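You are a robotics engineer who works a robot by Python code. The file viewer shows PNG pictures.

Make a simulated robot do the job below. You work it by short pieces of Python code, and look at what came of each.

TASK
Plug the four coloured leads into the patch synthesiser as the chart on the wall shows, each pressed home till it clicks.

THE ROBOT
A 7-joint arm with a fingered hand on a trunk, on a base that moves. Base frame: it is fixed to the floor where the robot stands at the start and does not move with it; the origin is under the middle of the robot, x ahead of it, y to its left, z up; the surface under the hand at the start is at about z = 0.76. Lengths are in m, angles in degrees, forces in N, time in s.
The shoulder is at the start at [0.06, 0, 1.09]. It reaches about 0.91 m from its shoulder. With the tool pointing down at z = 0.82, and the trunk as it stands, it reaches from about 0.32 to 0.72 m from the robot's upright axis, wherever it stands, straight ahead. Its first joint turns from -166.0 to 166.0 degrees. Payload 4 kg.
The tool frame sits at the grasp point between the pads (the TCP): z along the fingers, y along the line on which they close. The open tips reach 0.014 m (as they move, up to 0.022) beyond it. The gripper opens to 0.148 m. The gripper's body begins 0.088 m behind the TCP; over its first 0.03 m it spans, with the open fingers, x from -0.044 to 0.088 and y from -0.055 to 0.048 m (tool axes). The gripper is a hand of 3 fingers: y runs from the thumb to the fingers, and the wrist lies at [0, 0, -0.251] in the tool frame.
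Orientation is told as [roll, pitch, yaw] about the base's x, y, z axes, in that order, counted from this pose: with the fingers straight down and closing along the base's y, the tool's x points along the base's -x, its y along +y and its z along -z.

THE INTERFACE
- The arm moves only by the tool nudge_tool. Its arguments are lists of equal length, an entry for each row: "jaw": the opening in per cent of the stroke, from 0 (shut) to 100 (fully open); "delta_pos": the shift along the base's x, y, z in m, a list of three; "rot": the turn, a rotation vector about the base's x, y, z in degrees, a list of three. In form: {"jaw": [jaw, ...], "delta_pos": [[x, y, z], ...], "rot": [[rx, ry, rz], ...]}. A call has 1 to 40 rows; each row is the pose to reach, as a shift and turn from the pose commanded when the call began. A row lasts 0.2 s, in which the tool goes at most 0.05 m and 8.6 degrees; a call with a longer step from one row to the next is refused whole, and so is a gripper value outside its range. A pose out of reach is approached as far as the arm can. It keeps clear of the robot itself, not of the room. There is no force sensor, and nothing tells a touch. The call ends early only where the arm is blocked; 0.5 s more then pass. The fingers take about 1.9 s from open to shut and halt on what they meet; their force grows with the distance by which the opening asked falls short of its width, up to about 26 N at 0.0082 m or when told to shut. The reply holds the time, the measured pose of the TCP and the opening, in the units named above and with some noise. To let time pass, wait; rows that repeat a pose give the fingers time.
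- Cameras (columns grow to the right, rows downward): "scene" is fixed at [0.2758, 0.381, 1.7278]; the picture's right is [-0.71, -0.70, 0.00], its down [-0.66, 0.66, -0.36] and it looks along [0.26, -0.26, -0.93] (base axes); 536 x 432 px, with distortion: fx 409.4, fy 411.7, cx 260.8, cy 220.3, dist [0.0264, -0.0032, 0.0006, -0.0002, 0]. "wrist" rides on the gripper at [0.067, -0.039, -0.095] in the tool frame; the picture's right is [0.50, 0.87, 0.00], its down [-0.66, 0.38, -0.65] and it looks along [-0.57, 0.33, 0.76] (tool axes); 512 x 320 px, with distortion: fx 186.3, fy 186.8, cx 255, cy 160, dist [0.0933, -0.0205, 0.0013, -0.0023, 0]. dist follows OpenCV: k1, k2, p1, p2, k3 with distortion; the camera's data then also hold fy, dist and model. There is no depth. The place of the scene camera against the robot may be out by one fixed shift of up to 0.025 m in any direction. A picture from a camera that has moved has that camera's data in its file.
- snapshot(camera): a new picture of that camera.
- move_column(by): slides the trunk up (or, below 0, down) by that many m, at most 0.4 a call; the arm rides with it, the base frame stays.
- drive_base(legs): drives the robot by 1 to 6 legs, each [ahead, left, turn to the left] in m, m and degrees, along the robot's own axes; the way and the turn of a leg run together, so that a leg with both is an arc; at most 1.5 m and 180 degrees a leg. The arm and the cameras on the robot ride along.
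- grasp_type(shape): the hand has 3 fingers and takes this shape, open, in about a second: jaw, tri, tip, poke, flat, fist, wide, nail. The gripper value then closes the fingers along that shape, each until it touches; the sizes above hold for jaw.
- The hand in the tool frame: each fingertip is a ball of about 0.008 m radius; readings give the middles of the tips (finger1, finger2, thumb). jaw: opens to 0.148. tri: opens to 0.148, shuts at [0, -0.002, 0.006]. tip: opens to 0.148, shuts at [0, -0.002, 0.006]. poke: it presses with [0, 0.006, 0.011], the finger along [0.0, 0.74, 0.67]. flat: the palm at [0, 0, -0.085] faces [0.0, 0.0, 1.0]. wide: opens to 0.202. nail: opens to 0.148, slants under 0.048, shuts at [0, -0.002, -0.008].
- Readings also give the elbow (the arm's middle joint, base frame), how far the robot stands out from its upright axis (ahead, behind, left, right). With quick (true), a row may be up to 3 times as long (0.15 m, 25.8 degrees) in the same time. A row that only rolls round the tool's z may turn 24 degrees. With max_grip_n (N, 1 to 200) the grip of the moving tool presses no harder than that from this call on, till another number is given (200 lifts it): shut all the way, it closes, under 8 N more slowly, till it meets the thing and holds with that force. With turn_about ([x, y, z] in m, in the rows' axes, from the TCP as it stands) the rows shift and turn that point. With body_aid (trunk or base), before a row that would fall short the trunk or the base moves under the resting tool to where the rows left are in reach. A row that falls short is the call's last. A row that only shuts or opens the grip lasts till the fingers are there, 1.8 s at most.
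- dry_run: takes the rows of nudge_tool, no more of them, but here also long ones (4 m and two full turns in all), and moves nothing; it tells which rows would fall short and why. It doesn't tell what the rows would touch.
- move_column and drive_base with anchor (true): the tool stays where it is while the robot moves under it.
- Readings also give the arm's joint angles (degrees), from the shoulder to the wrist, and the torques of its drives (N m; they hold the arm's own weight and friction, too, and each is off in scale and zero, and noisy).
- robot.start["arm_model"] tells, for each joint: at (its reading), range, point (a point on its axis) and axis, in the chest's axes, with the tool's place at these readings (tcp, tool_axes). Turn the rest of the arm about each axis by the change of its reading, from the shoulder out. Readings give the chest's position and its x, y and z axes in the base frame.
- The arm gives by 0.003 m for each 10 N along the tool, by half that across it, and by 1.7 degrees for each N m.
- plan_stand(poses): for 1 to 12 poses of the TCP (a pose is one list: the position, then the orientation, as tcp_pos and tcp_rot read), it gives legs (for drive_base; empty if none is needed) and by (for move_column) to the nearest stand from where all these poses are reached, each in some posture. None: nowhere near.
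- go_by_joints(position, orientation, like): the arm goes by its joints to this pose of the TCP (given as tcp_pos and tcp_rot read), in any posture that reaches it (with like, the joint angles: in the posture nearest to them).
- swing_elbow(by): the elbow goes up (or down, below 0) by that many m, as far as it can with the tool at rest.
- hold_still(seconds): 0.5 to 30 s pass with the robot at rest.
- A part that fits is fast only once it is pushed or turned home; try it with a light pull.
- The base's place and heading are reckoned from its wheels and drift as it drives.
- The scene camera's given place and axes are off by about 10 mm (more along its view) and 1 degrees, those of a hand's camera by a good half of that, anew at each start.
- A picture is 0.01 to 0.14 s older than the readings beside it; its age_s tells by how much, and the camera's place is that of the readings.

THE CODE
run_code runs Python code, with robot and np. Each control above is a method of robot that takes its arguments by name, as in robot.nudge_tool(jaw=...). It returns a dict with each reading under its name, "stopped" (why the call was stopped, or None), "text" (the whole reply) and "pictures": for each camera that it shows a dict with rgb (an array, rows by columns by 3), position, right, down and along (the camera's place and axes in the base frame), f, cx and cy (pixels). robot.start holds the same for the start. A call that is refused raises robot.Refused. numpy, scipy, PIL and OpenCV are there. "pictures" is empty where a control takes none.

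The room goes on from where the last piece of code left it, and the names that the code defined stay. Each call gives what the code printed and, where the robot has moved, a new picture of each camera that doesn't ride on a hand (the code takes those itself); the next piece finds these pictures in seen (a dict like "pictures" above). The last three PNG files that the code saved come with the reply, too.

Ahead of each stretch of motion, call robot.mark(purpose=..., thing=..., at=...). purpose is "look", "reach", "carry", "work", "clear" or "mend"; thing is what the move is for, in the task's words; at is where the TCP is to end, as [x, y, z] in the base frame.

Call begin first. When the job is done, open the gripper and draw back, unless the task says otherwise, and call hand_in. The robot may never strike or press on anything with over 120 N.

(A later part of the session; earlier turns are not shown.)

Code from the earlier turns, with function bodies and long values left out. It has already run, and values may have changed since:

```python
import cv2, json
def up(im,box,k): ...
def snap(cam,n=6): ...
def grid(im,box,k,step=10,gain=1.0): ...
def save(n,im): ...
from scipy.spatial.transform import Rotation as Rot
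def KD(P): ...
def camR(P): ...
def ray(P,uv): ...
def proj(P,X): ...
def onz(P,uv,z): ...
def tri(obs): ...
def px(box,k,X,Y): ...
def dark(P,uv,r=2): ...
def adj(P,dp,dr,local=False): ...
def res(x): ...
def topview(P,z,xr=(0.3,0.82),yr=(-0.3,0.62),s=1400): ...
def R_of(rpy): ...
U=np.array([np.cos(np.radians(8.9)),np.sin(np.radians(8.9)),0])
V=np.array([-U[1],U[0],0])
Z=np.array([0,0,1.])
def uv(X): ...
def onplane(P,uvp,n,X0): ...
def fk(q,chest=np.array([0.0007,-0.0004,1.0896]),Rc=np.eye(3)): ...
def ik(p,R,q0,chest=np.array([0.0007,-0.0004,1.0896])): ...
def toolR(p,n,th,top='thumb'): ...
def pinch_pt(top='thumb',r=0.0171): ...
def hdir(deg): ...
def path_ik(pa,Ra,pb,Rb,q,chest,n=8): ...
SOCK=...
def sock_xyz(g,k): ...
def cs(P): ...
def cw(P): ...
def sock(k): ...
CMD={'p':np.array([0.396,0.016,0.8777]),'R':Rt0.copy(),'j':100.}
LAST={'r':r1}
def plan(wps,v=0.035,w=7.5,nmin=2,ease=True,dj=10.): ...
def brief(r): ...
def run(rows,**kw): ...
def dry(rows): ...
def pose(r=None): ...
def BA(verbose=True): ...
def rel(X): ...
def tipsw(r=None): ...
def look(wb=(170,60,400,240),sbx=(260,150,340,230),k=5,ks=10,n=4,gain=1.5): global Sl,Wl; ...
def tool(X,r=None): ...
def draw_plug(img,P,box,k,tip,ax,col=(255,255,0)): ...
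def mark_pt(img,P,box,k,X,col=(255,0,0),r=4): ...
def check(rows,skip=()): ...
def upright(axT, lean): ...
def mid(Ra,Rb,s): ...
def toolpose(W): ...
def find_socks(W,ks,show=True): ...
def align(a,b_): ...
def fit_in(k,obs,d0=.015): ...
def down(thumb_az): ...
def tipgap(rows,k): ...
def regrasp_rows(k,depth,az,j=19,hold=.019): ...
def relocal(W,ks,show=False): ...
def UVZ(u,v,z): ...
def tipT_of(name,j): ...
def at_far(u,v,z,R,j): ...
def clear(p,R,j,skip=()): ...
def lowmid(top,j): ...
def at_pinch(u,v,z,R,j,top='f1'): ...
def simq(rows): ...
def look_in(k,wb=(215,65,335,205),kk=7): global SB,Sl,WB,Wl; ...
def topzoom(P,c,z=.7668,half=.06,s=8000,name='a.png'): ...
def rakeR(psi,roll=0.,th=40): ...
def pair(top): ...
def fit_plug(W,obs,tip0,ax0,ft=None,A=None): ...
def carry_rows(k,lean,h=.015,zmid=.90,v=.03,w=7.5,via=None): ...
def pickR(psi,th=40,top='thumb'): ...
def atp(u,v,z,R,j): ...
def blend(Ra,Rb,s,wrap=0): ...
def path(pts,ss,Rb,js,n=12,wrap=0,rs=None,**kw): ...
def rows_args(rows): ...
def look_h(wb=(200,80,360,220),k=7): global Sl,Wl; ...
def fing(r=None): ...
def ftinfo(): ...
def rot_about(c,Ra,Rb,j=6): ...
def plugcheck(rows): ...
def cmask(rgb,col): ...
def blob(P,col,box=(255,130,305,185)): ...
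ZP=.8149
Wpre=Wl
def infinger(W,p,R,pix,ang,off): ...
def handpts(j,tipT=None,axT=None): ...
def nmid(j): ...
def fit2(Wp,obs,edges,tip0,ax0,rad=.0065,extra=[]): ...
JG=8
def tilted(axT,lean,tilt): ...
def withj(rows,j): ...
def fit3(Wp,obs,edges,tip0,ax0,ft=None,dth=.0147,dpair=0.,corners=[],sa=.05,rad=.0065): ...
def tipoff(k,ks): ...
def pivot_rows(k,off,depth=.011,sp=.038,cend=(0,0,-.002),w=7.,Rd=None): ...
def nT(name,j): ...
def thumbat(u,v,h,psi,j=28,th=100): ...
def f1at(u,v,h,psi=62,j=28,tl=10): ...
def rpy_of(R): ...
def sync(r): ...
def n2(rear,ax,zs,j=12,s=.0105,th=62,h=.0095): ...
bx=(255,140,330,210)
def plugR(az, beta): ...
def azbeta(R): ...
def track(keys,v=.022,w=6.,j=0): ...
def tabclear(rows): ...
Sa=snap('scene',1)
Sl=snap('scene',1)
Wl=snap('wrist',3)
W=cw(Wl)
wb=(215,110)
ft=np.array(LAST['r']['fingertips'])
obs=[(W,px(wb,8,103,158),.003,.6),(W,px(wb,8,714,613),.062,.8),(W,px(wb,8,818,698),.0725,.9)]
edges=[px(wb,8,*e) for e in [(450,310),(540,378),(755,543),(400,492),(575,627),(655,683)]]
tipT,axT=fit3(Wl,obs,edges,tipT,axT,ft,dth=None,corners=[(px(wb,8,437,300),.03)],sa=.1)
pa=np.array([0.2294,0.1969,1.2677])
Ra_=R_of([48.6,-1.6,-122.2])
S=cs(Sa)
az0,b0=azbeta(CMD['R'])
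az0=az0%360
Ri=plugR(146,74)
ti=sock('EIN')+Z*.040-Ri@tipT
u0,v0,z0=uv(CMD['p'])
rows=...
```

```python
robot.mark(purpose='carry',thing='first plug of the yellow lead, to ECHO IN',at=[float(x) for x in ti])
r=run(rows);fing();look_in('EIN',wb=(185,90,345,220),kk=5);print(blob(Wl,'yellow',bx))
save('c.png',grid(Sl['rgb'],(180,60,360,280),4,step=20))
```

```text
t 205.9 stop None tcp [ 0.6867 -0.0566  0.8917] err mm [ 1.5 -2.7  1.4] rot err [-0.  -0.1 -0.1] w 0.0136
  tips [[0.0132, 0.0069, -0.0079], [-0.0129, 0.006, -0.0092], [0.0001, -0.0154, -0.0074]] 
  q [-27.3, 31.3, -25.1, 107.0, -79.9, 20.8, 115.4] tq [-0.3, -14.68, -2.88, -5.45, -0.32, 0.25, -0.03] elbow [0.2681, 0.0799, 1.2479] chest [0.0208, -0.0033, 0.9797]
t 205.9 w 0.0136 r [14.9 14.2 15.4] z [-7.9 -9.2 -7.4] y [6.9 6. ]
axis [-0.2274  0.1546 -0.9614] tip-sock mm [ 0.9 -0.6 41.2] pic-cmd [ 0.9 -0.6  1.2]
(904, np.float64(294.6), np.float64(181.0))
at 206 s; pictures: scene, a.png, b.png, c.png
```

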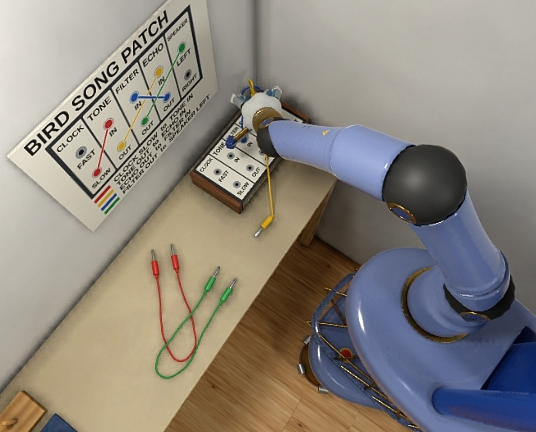

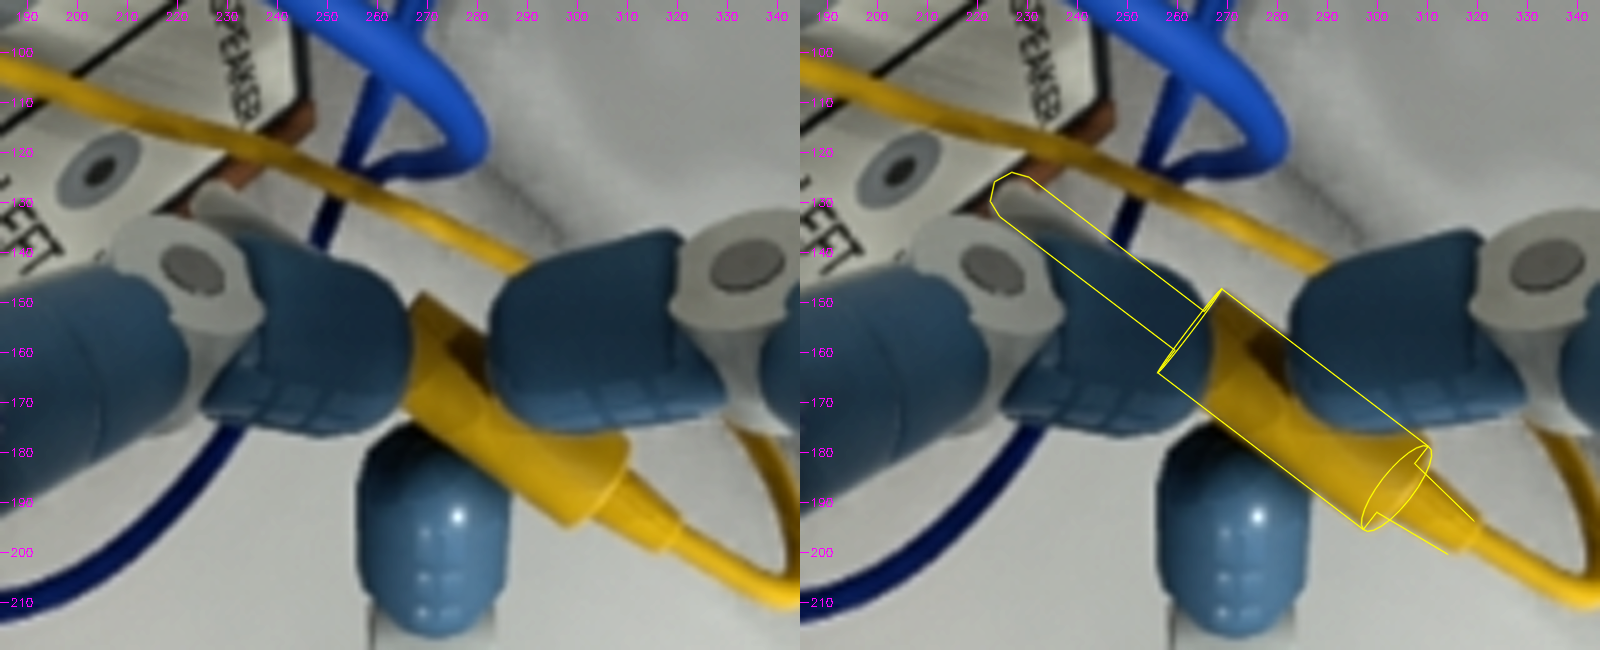

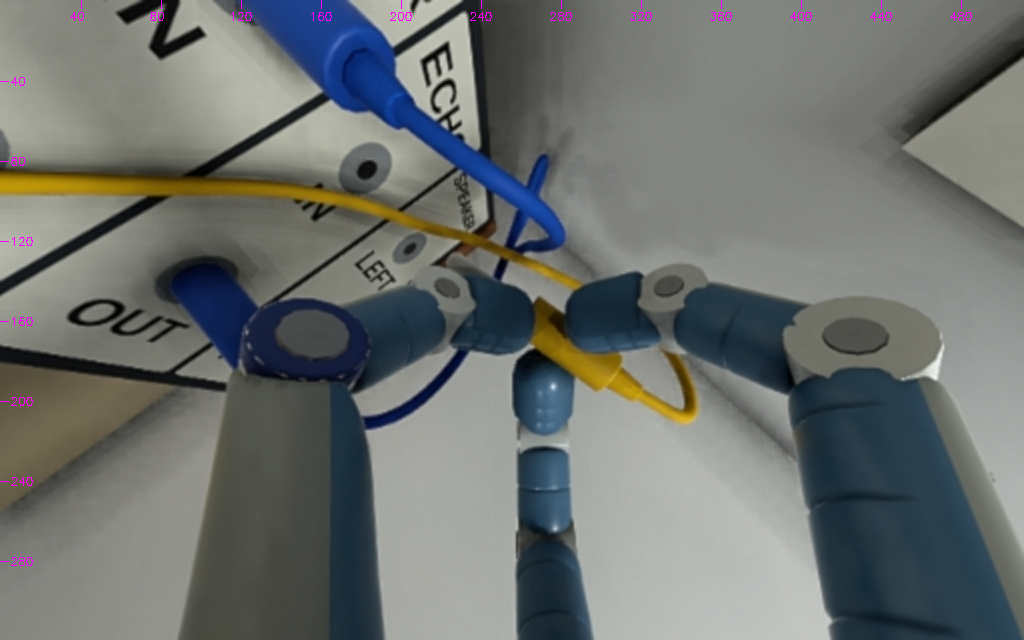

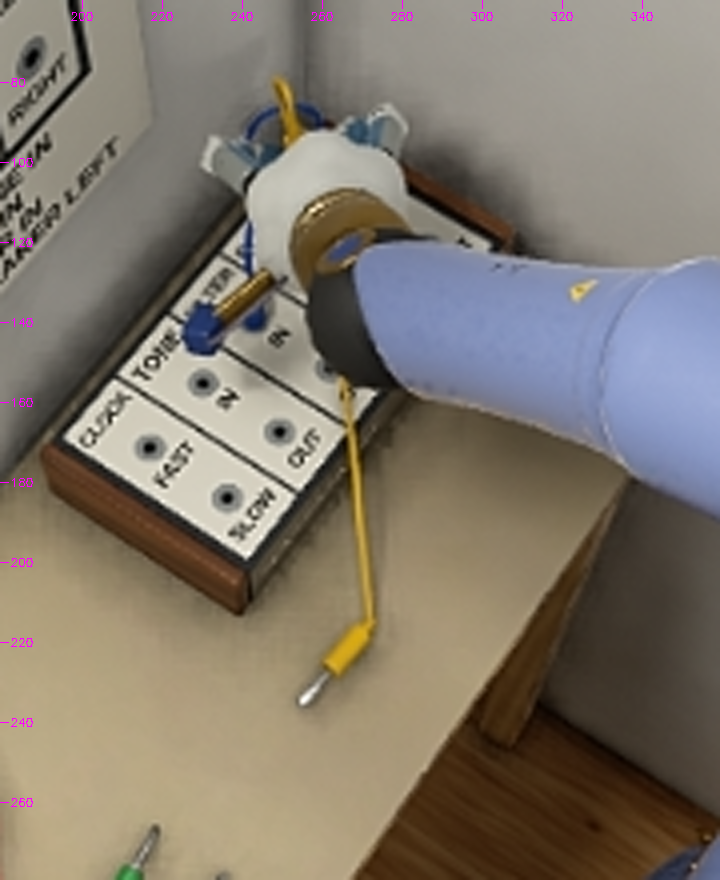

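```python
Wl=snap('wrist',6)
o=find_socks(Wl,['EIN','LEFT'],True)
W=cw(Wl)
for a in [(0,91),(50,92),(100,92),(130,93),(150,96),(170,100),(190,106)]: print(a,((uv(onz(W,np.array(a,float),ZP+.002))[0]-uv(sock('EIN')))*1000).round(0))
X,e=tri([(W,np.array([345,205.])),(cs(Sl),px((180,60),4,282,84))]);print('arc',((uv(X)-uv(sock('EIN')))*1000).round(),e)
p,R=toolpose(Wl)
for s in (0,.046,.0725): print(s,((uv(p+R@(tipT-axT*s))-uv(sock('EIN')))*1000).round())
for a in [(210,112),(235,119),(260,129),(288,142),(331,176)]:
    print(a,[((uv(onz(W,np.array(a,float),ZP+h))[0]-uv(sock('EIN')))*1000).round().tolist() for h in (.01,.025,.04,.06,.08)])
save('a.png',grid(Wl['rgb'],(60,40,300,180),5,gain=1.3))
```

```text
EIN off mm 0.9 -3.4 dia 7.1
LEFT off mm 0.9 -3.6 dia 6.9
(0, 91) [-56.  42.   2.]
(50, 92) [-48.  33.   2.]
(100, 92) [-36.  23.   2.]
(130, 93) [-26.  14.   2.]
(150, 96) [-20.   6.   2.]
(170, 100) [-12.  -5.   2.]
(190, 106) [ -3. -22.   2.]
arc [ 28. -20. 127.] [array([ 1.8, -1. ]), array([0.5, 0.2])]
0 [ 1. -1. 41.]
0.046 [10. -9. 85.]
0.0725 [ 15. -14. 111.]
(210, 112) [[7.0, -31.0, 10.0], [2.0, -7.0, 25.0], [-3.0, 18.0, 40.0], [-10.0, 50.0, 60.0], [-17.0, 83.0, 80.0]]
(235, 119) [[29.0, -68.0, 10.0], [20.0, -37.0, 25.0], [11.0, -6.0, 40.0], [-1.0, 36.0, 60.0], [-13.0, 77.0, 80.0]]
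(260, 129) [[67.0, -144.0, 10.0], [51.0, -99.0, 25.0], [35.0, -54.0, 40.0], [14.0, 6.0, 60.0], [-8.0, 66.0, 80.0]]
(288, 142) [[187.0, -395.0, 10.0], [149.0, -304.0, 25.0], [112.0, -214.0, 40.0], [61.0, -93.0, 60.0], [11.0, 27.0, 80.0]]
(331, 176) [[-308.0, 744.0, 10.0], [-256.0, 628.0, 25.0], [-204.0, 511.0, 40.0], [-134.0, 356.0, 60.0], [-65.0, 201.0, 80.0]]
at 206 s; pictures: c.png, a.png
```

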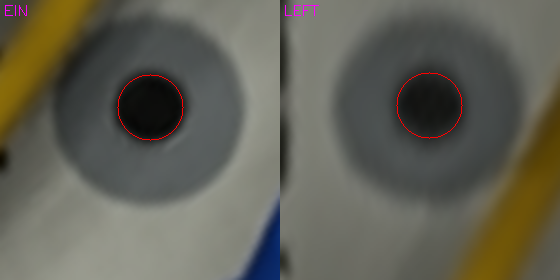

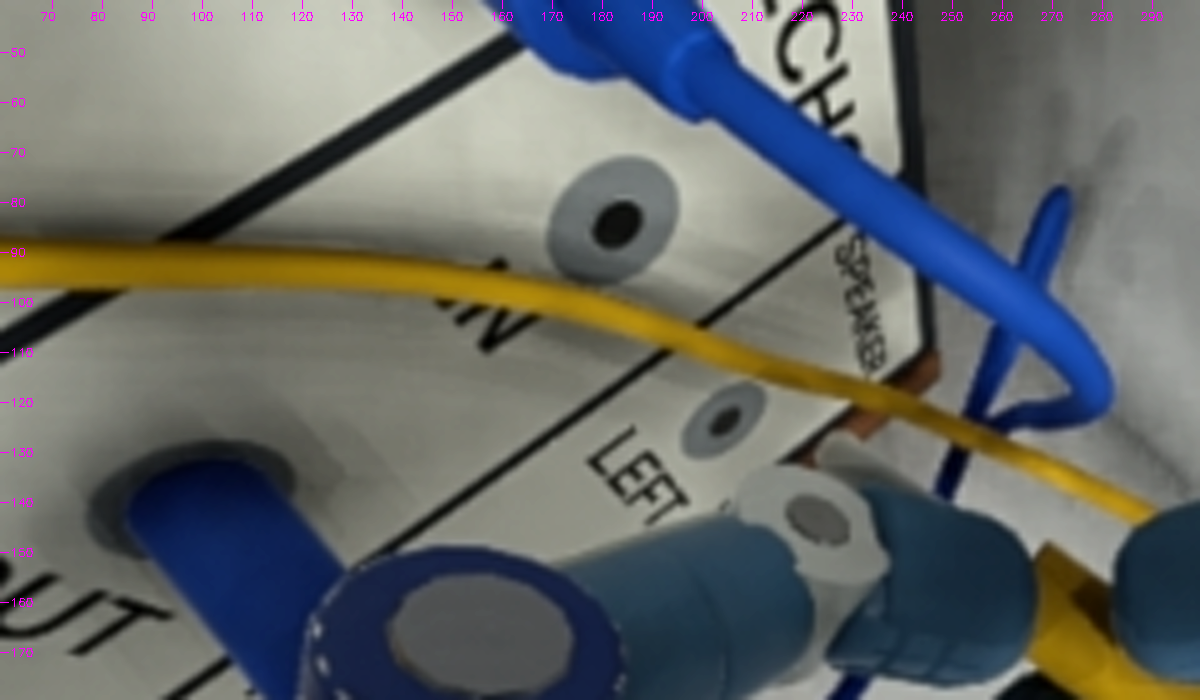

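```python
off=tipoff('EIN',['EIN','LEFT']);sk=CMD['p']+CMD['R']@tipT-off
Ri=plugR(136,74);ti=sk+Z*.016-Ri@tipT
rows=plan([(ti,Ri,0)],v=.008,w=4,ease=False)
check(withj(rows,JG)+[(sk-Z*.005-Ri@tipT,Ri,JG)])
r=run(rows);fing();look_in('EIN',wb=(165,70,345,220),kk=5)
```

```text
EIN off mm 0.9 -3.4 dia 7.1
LEFT off mm 0.9 -3.6 dia 6.9
cam shift mm [-0.9  1.9 -1. ] [ 0.01  0.01 -0.  ] res 0.15
tip-sock mm [-0.   1.3 40.2] axis [-0.2274  0.1546 -0.9614]
rows 5 {'table': (56, 4, 15), 'back': (41, 3, 3), 'right': (85, 0, 9), 'box': (2, 4, 15), 'FIN': (19, 3, 14), 'EOUT': (26, 0, 14)}
t 207.1 stop None tcp [ 0.6828 -0.0586  0.8675] err mm [-1.  -1.7  1.3] rot err [-0.1  0.  -0.1] w 0.0138
  tips [[0.0117, 0.0056, -0.0086], [-0.0129, 0.006, -0.0092], [0.0003, -0.0136, -0.0086]] 
  q [-27.4, 36.7, -22.9, 102.4, -70.7, 29.4, 115.9] tq [-0.02, -14.9, -2.69, -5.38, -0.38, 0.37, -0.03] elbow [0.2877, 0.0901, 1.2277] chest [0.0208, -0.0033, 0.9797]
t 207.1 w 0.0138 r [13.  14.2 13.6] z [-8.6 -9.2 -8.6] y [5.6 6. ]
axis [-0.1983  0.1932 -0.9609] tip-sock mm [-0.6 -3.  16.3] pic-cmd [-0.6 -1.7  0.4]
at 207 s; pictures: scene, a.png, b.png
```

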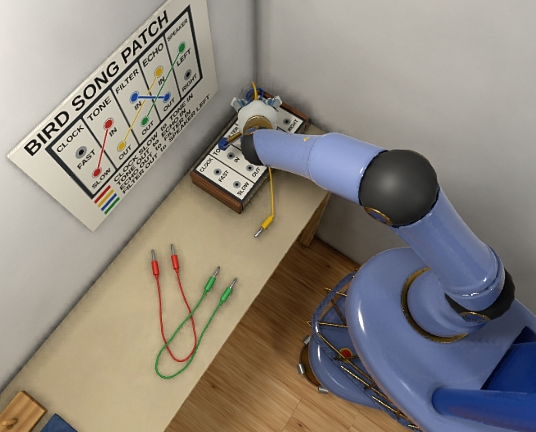

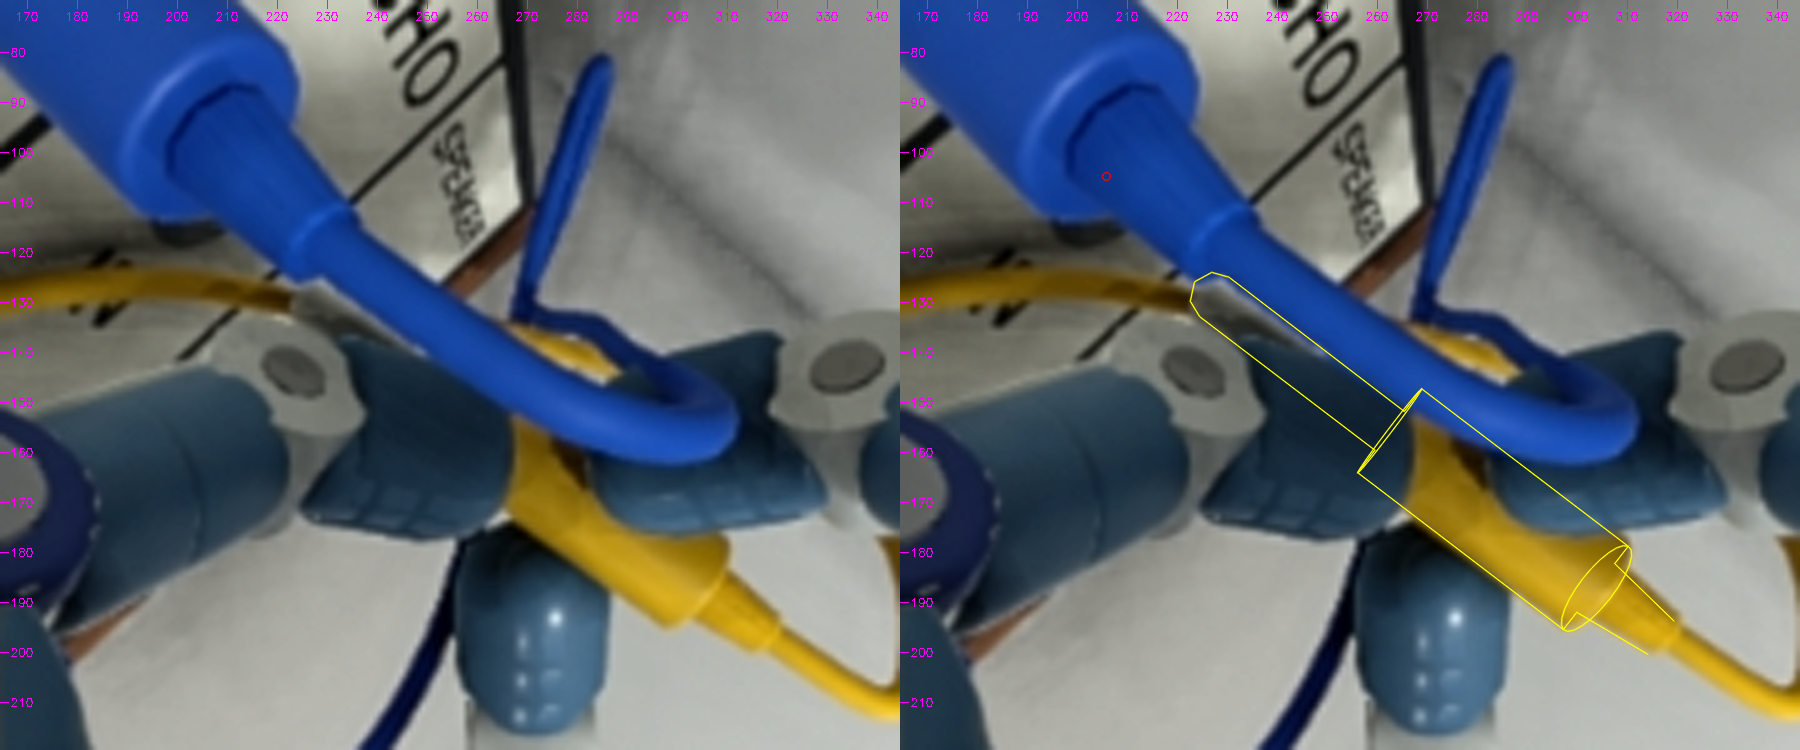

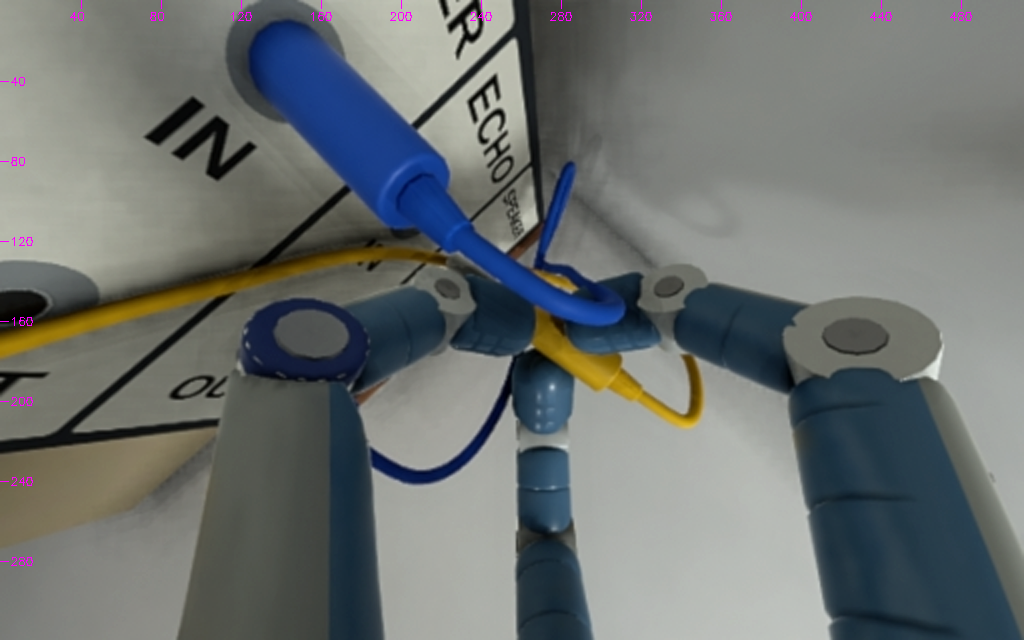

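```python
def rect(P,s=4000,ur=(.57,.71),vr=(-.24,.04),z=None):
    z=ZP if z is None else z
    A,B=np.meshgrid(np.arange(ur[1],ur[0],-1/s),np.arange(vr[1],vr[0],-1/s),indexing='ij')
    X=A.ravel()[:,None]*U+B.ravel()[:,None]*V+Z*z;q=proj(P,X).reshape(*A.shape,2).astype(np.float32)
    d=X-P['position'];c=(d@P['along'])/np.linalg.norm(d,axis=1);q[c.reshape(A.shape)<.45]=-10
    return cv2.remap(P['rgb'],q[...,0],q[...,1],cv2.INTER_CUBIC)
Wref,_=relocal(Wpre,['SLOW','TIN','EOUT'],False)
REF=rect(Wref);cur=rect(cw(Wl))
for im_ in (REF,cur):
    for k in SOCK:
        c=uv(sock(k));cv2.circle(im_,(int((.04-c[1])*4000*16),int((.71-c[0])*4000*16)),int(.0097*4000*16),(255,0,0),1,cv2.LINE_AA,4)
save('a.png',np.vstack([REF,cur]))
```

```text
SLOW off mm -0.8 -1.3 dia 7.0
TIN off mm -0.8 -1.4 dia 7.0
EOUT off mm -0.7 -1.4 dia 7.4
cam shift mm [ 0.5  1.3 -0. ] [ 0.02 -0.01 -0.02] res 0.09
at 207 s; pictures: a.png
```

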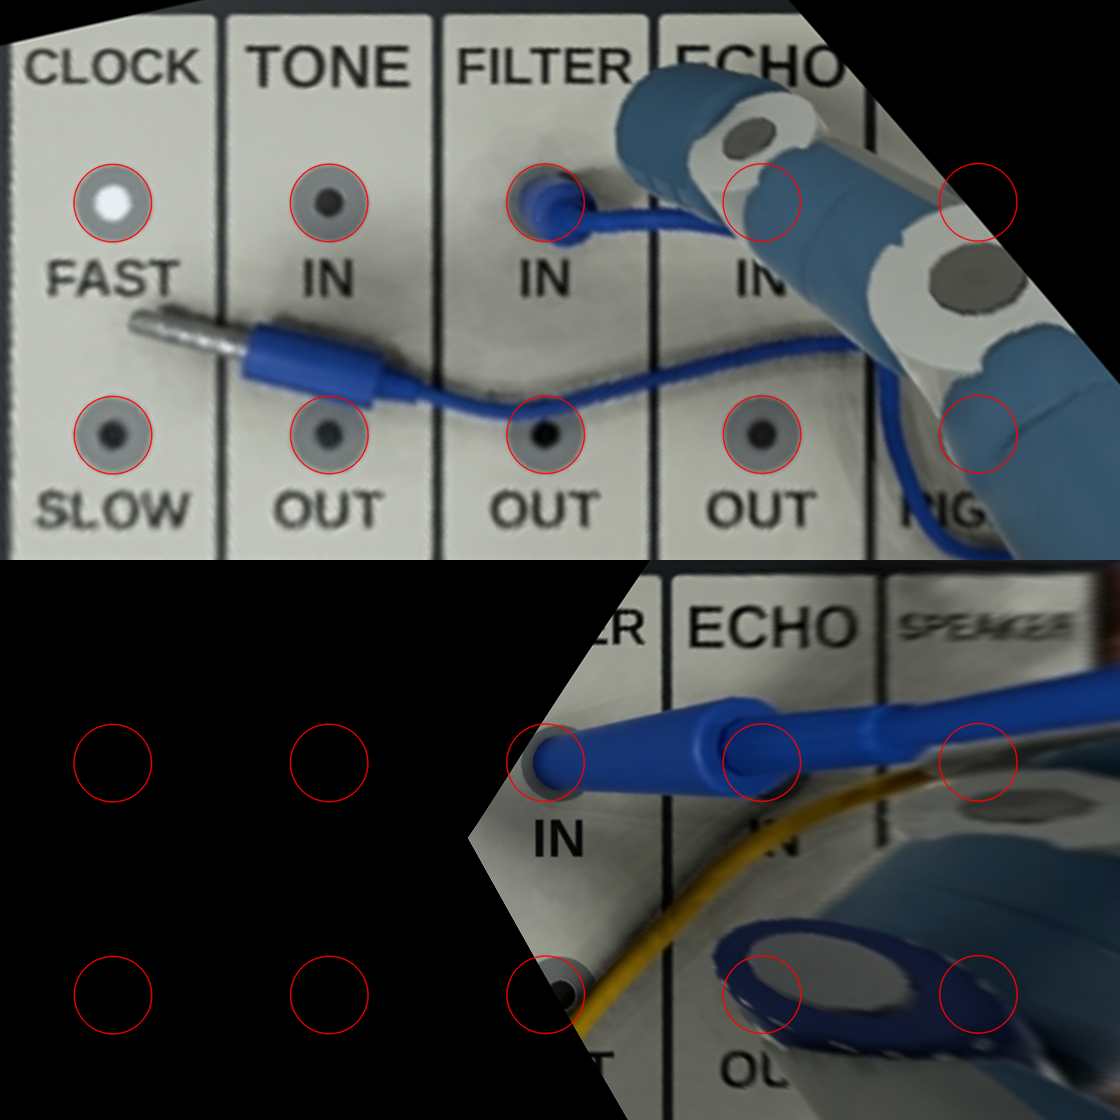

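```python
p,R=toolpose(Wl);Rc_=CMD['R']
rayT=tipT-np.array([.067,-.039,-.095]);rayT/=np.linalg.norm(rayT)
ballT=tipT-axT*.003+rayT*.0008
skp=sock('EIN')-V*.0032+Z*.0004      # the socket in the picture's frame
off=p+R@ballT-skp;print(off*1000)
pA=CMD['p']-off+hdir(136)*.0003
rows=[(pA+Z*.011,Rc_,0),(pA+Z*.006,Rc_,0),(pA+Z*.002,Rc_,0),(pA-Z*.0005,Rc_,0),(pA-Z*.002,Rc_,0)]
check(withj(rows,JG));Wprev=Wl
robot.mark(purpose='carry',thing='first plug of the yellow lead, into ECHO IN',at=[float(x) for x in rows[-1][0]])
r=run(rows);fing();look_in('EIN',wb=(165,70,345,220),kk=5)
cur=rect(cw(Wl));save('c.png',np.vstack([REF,cur]))
```

```text
[-0.3981 -1.055  18.3748]
rows 5 {'table': (57, 4, 15), 'back': (41, 0, 3), 'right': (90, 0, 9), 'box': (2, 4, 15), 'FIN': (18, 0, 14), 'EOUT': (30, 4, 8)}
t 208.3 stop None tcp [ 0.6833 -0.0555  0.8482] err mm [-0.6  0.2  2.4] rot err [0.1 0.  0. ] w 0.0132
  tips [[0.0117, 0.0056, -0.0086], [-0.0129, 0.006, -0.0092], [0.0003, -0.0136, -0.0086]] 
  q [-28.4, 39.4, -24.0, 102.5, -72.8, 28.0, 120.1] tq [-0.07, -15.61, -3.02, -4.67, -0.35, 0.29, -0.08] elbow [0.2949, 0.0981, 1.2168] chest [0.0208, -0.0033, 0.9797]
t 208.3 w 0.0132 r [13.  14.2 13.6] z [-8.6 -9.2 -8.6] y [5.6 6. ]
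axis [-0.1999  0.1927 -0.9607] tip-sock mm [-0.   0.1 -3.4] pic-cmd [-0.2  0.2  1.1]
at 208 s; pictures: scene, a.png, b.png, c.png
```

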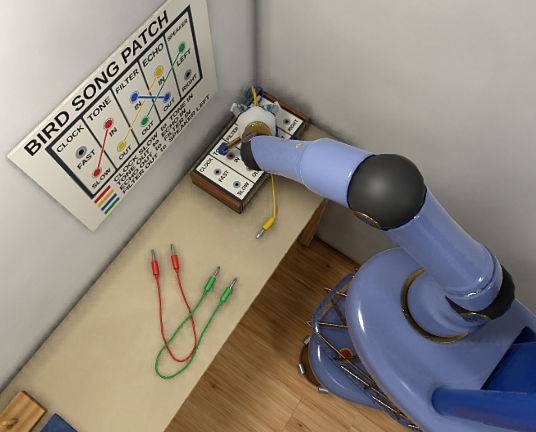

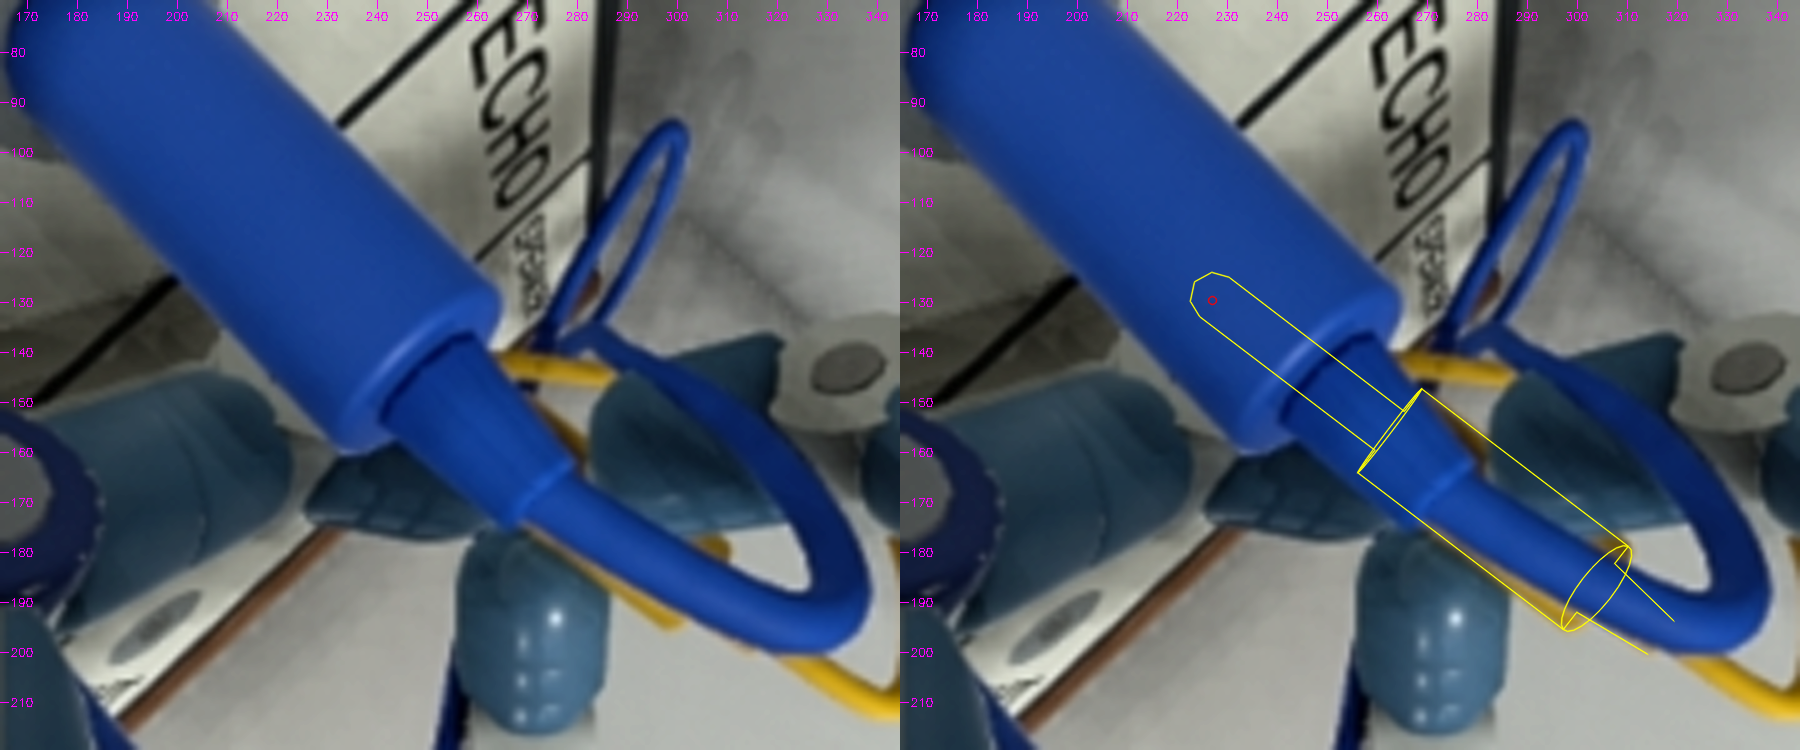

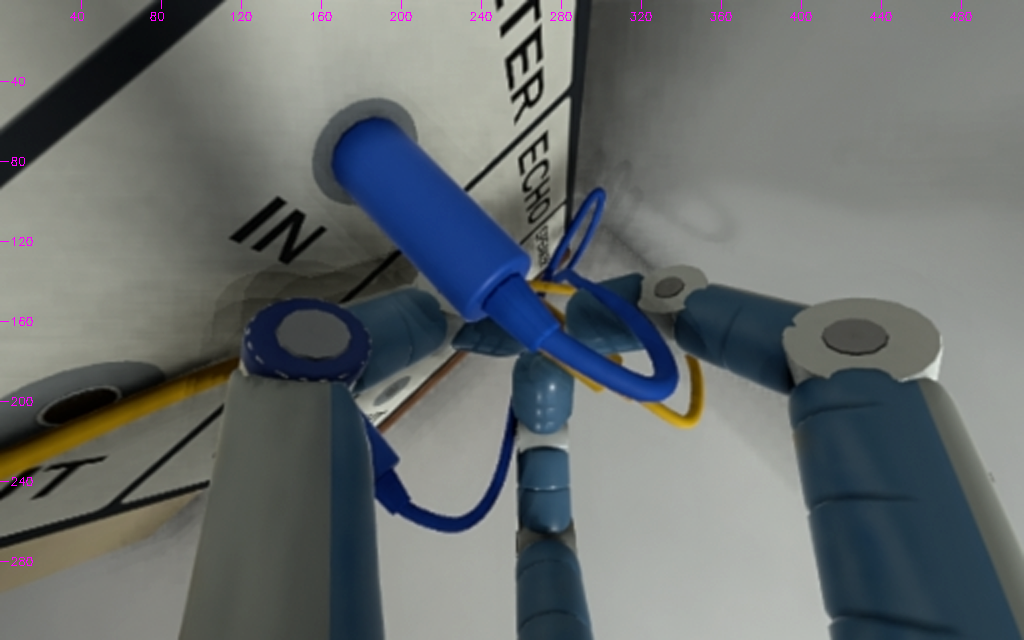

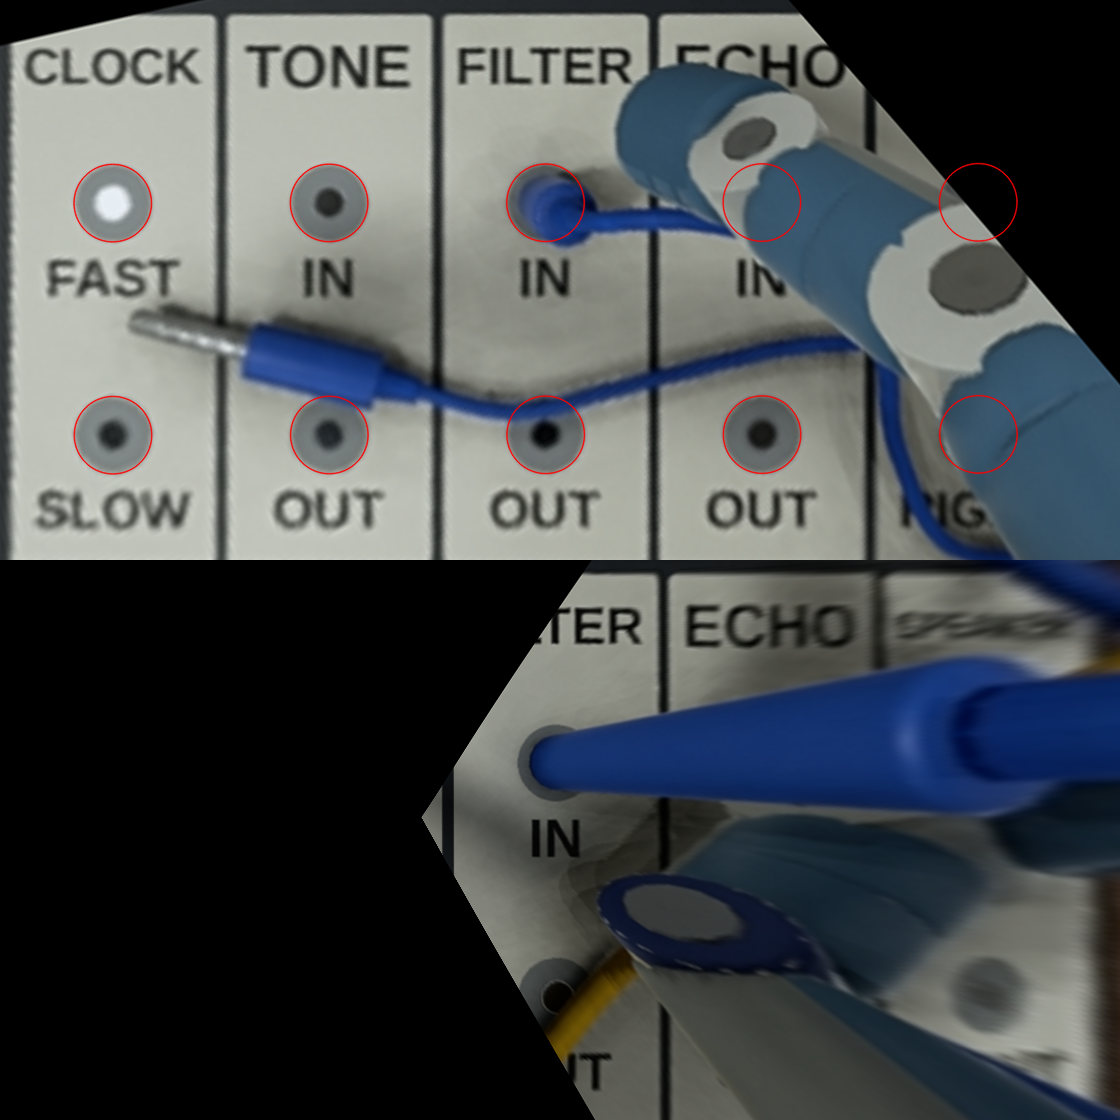

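```python
def stand_rows(sk,d0,d1=.009,sp=.039,cend=(0,0,-.002),n=11,fr=.45,Rd=None,lean_bias=.0):
    """sk: the hole in command coordinates; plug goes upright in the first part"""
    R0_=CMD['R'];cT=tipT-axT*sp;a0=R0_@axT
    if Rd is None: Rd=align(R0_[:,2],-Z)@R0_
    start=CMD['p']+R0_@cT;err=start-(sk-a0*(sp-d0))
    wt=np.ones(n);wt[0]=wt[-1]=.5;rows=[]
    for s in np.cumsum(wt)/wt.sum():
        q=min(1,s/fr);a=a0*(1-q)-Z*q;a/=np.linalg.norm(a);d=d0+(d1-d0)*min(1,s/.65)**1.2
        R=mid(R0_,Rd,s);rows.append((sk-a*(sp-d)+err*max(0,1-s*4)-R@(cT+(np.array(cend)-cT)*s),R,0))
    return rows
p,R=toolpose(Wl);sk=sock('EIN')-V*.0025-(p-CMD['p'])
rows=stand_rows(sk,.0036)
check(withj(rows,JG));print([round(clear(p,R,JG)['box'][0]*1000) for p,R,j in rows]);print(simq(rows));dry(rows)
```

```text
rows 11 {'table': (60, 0, 15), 'back': (20, 10, 3), 'right': (60, 10, 9), 'box': (5, 0, 15), 'FIN': (18, 0, 14), 'EOUT': (29, 4, 13)}
[5, 9, 12, 14, 17, 19, 21, 22, 24, 25, 26]
[ 8. 50.  6. 61. -5. 70. 42.]
every row is in reach
fingertips at the last pose, as now bent (base frame): [[0.688, -0.045, 0.851], [0.671, -0.063, 0.852], [0.665, -0.04, 0.852]]
at 208 s; pictures: scene
```

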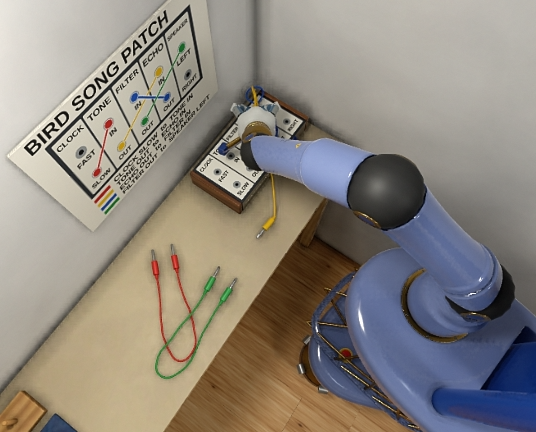

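```python
robot.mark(purpose='work',thing='first plug of the yellow lead, pressed into ECHO IN',at=[float(x) for x in rows[-1][0]-Z*.021])
r=run(rows);fing();look(wb=(200,95,360,245),sbx=(200,50,340,190),k=6,ks=6)
save('c.png',np.vstack([REF,rect(cw(Wl))]))
```

```text
t 211.0 stop None tcp [ 0.6756 -0.049   0.8457] err mm [0.2 0.1 3.9] rot err [ 0.2 -0.1  0.3] w 0.0098
  tips [[0.0143, 0.0044, -0.0085], [-0.0127, 0.0027, -0.0078], [-0.0004, -0.01, -0.0097]] 
  q [13.4, 50.4, 17.7, 60.3, -14.1, 71.0, 46.1] tq [0.23, -16.58, 1.06, -5.24, 0.1, -0.01, -0.1] elbow [0.357, -0.0601, 1.1655] chest [0.0206, -0.0033, 0.9797]
t 211.0 w 0.0098 r [15. 13. 10.] z [-8.5 -7.8 -9.7] y [4.4 2.7]
at 215 s; pictures: scene, a.png, b.png, c.png
```

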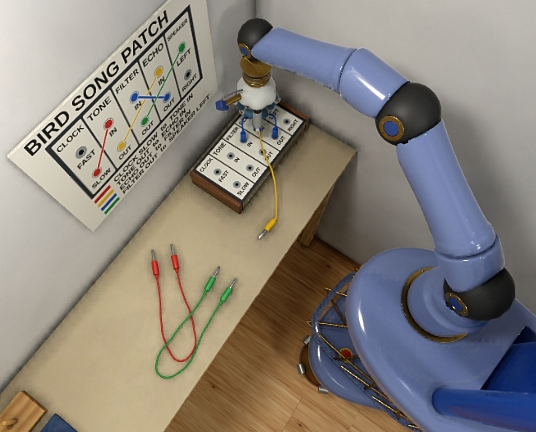

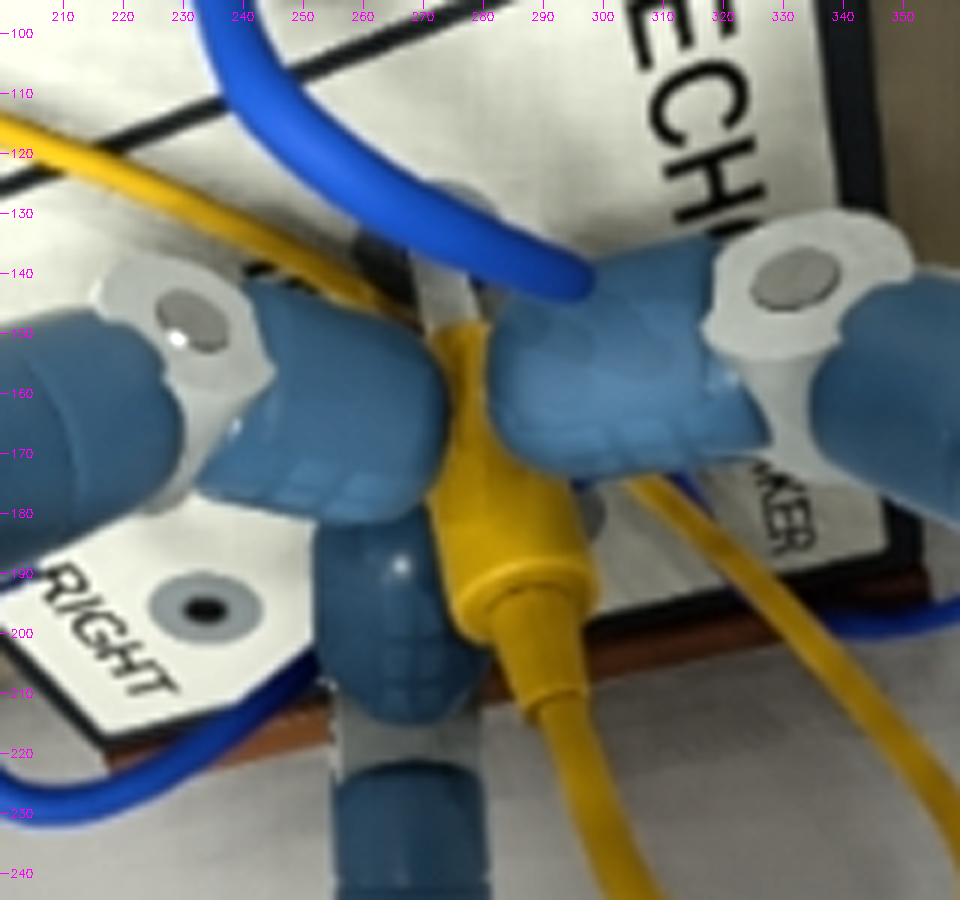

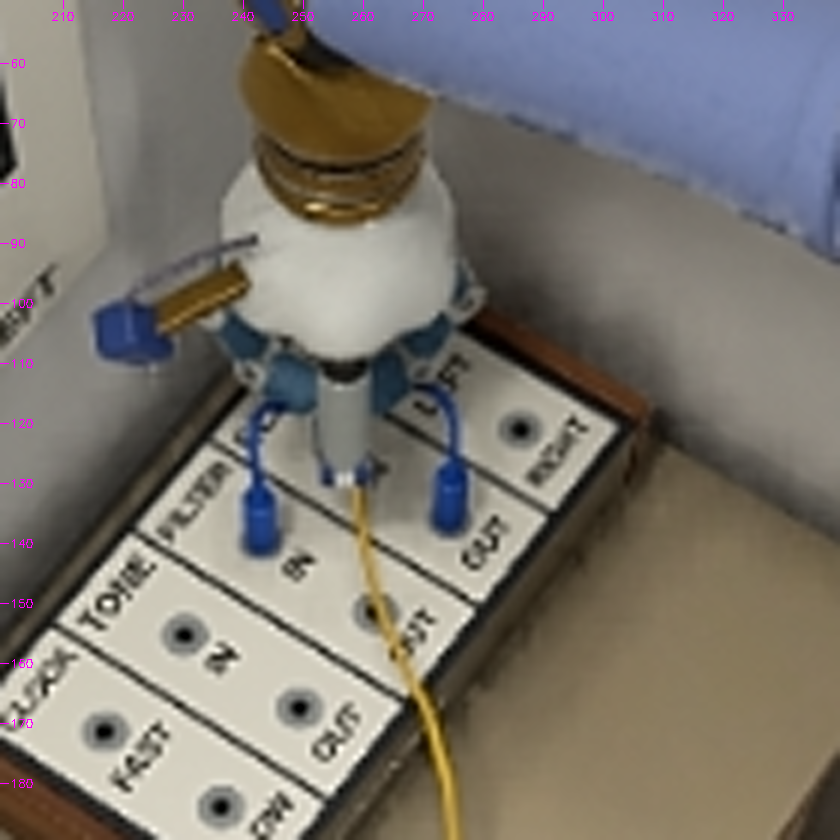

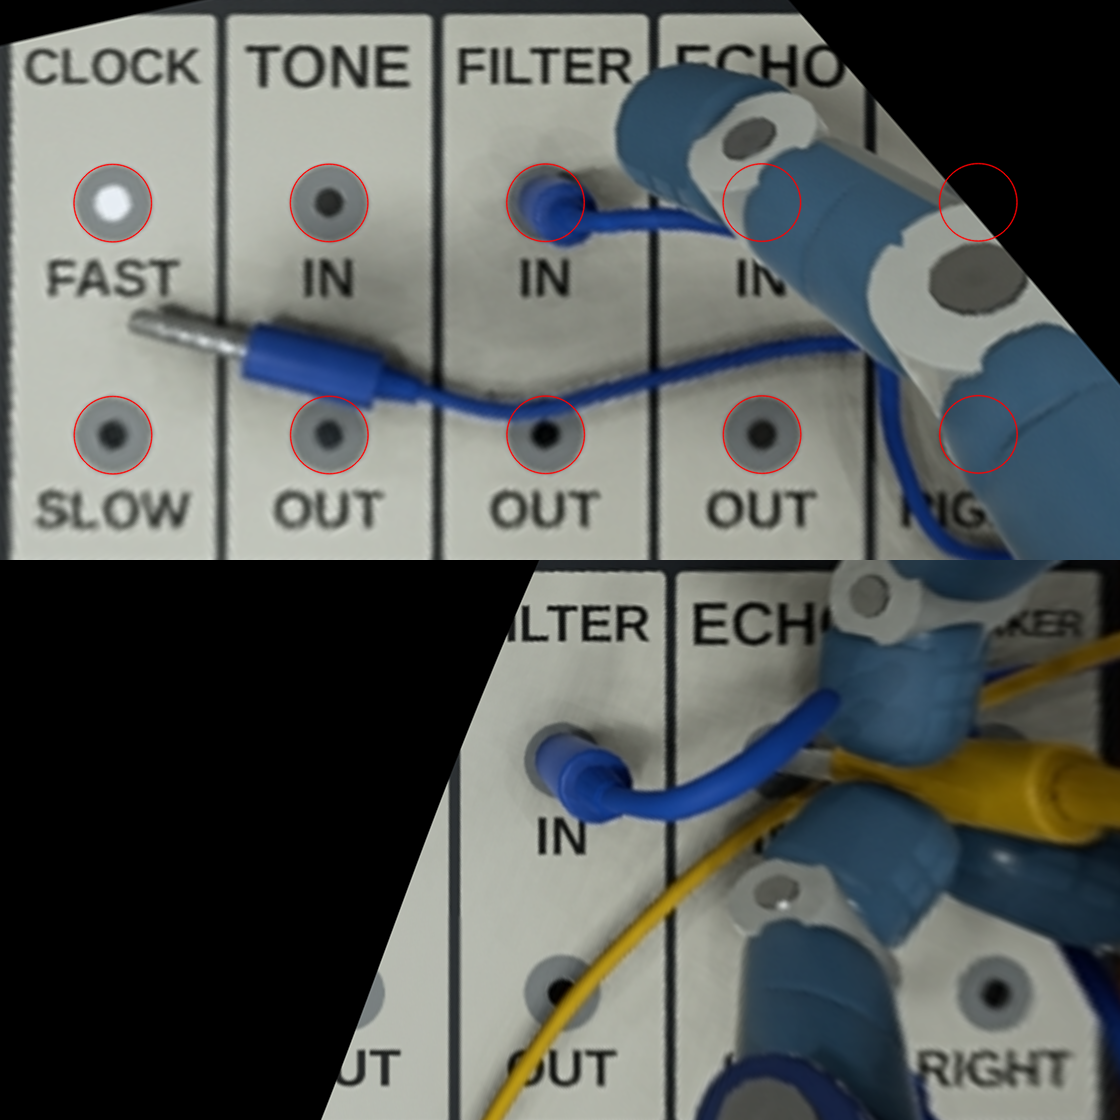

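```python
def shifted(W,du,dv,dz=0): return adj(cw(W),-(U*du+V*dv+Z*dz),np.zeros(3))
Wr=shifted(Wl,.0006,-.0043);wb=(200,95)
tW,aW=fit_in('EIN',[(Wr,px(wb,6,523,598),.062,.7),(Wr,px(wb,6,557,700),.0725,.8)],d0=.007)
p,R=toolpose(Wl);pt=p-(U*.0006-V*.0043);ftw=pt+np.array(LAST['r']['fingertips'])@R.T
print('tips rel sock',((ftw-sock('EIN'))*1000).round(1),'dist',(np.linalg.norm(np.cross(ftw-tW,aW),axis=1)*1000).round(1),'s',((tW-ftw)@aW*1000).round(1))
print('tcp rel sock',((pt-sock('EIN'))*1000).round(1),'pic-cmd',(p-CMD['p'])*1000,'tool y',R[:,1])
im=grid(Wl['rgb'],(220,110,340,240),7,gain=1.3);draw_plug(im,Wr,(220,110),7,tW,aW);mark_pt(im,Wr,(220,110),7,sock('EIN'));save('a.png',im)
```

```text
lean deg [-4.7 -0.1] depth mm 5.5 off [-0.0789 -0.016 ] res [ 0.6 -0.3 -0.6  0.2 -0.1 -0.  -0.8 -0. ]
tips rel sock [[ 12.    8.1  38.6]
 [ -7.8 -10.4  37.8]
 [ -8.5   7.3  39.8]] dist [12.  15.  13.7] s [45.1 42.6 44.5]
tcp rel sock [-1.   0.8 30.1] pic-cmd [-0.2965 -0.773   3.1934] tool y [ 0.7258 -0.6879  0.0001]
at 215 s; pictures: a.png
```

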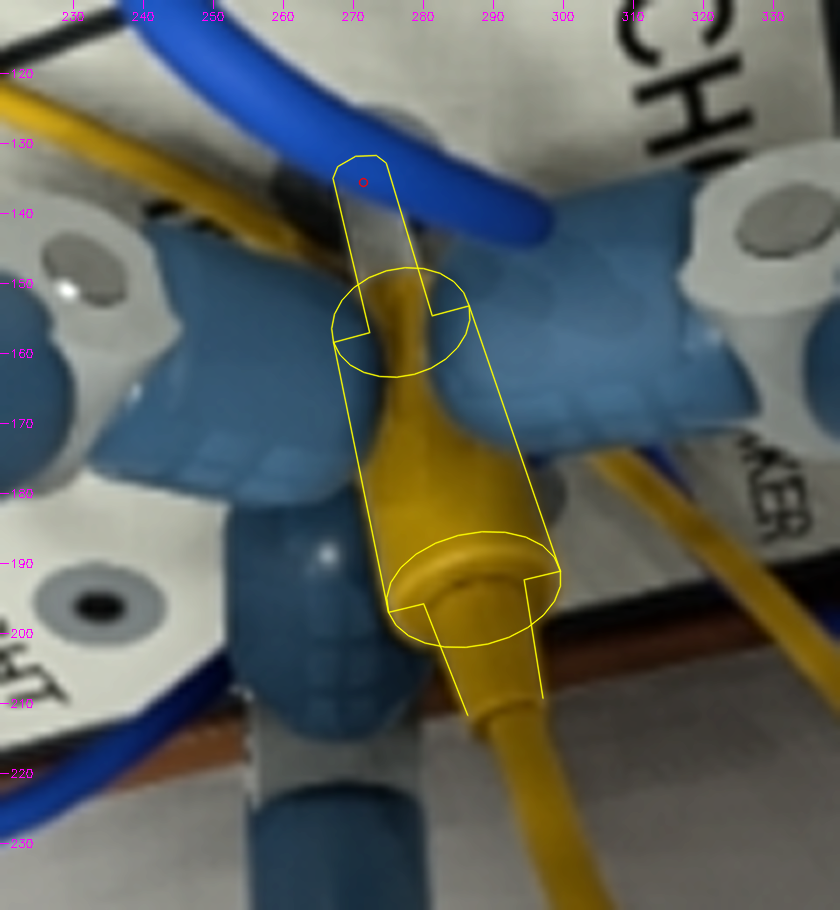

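```python
Rd=CMD['R'];p0_=CMD['p'].copy();ctr=p0_+np.array([.0010,-.0008,0]);pS=p0_+np.array([-.0024,.0002,0])
r=run([(pS-Z*.001,Rd,0),(pS-Z*.0035,Rd,0),(pS-Z*.0055,Rd,0)]);fing()
Wa=snap('wrist',1);save('c.png',grid(Wa['rgb'],(220,110,340,240),7,gain=1.3))
pU=ctr+Z*.002
r=run([(pS-Z*.005,Rd,11.5),(ctr-Z*.002,Rd,11.5),(pU,Rd,11.5),(pU,Rd,0)],max_grip_n=20);fing()
look(wb=(220,110,340,240),sbx=(200,50,340,190),k=7,ks=6,n=2,gain=1.3)
```

```text
t 218.2 stop None tcp [ 0.6739 -0.0479  0.8404] err mm [0.9 1.  4.1] rot err [ 0.3 -0.4  0.3] w 0.0092
  tips [[0.0143, 0.0044, -0.0085], [-0.0128, 0.0029, -0.0087], [-0.0004, -0.01, -0.0097]] 
  q [13.5, 50.2, 17.6, 61.5, -14.1, 69.9, 46.2] tq [0.56, -15.64, 0.33, -3.96, -0.23, 0.02, -0.05] elbow [0.3578, -0.0568, 1.1668] chest [0.0206, -0.0032, 0.9798]
t 218.2 w 0.0092 r [15.  13.1 10. ] z [-8.5 -8.7 -9.7] y [4.4 2.9]
t 220.5 stop None tcp [ 0.6755 -0.0499  0.844 ] err mm [-0.9  0.   0.2] rot err [0.4 0.2 0.1] w 0.0099
  tips [[0.0102, 0.0057, -0.0086], [-0.0117, 0.0067, -0.0093], [0.0, -0.0122, -0.0082]] 
  q [13.2, 51.2, 17.5, 58.9, -14.0, 72.0, 46.0] tq [0.33, -19.96, 1.14, -6.25, -0.12, -0.29, -0.07] elbow [0.3576, -0.0552, 1.1635] chest [0.0209, -0.0033, 0.9797]
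t 220.5 w 0.0099 r [11.7 13.5 12.2] z [-8.6 -9.3 -8.2] y [5.7 6.7]
at 220 s; pictures: scene, c.png, a.png, b.png
```

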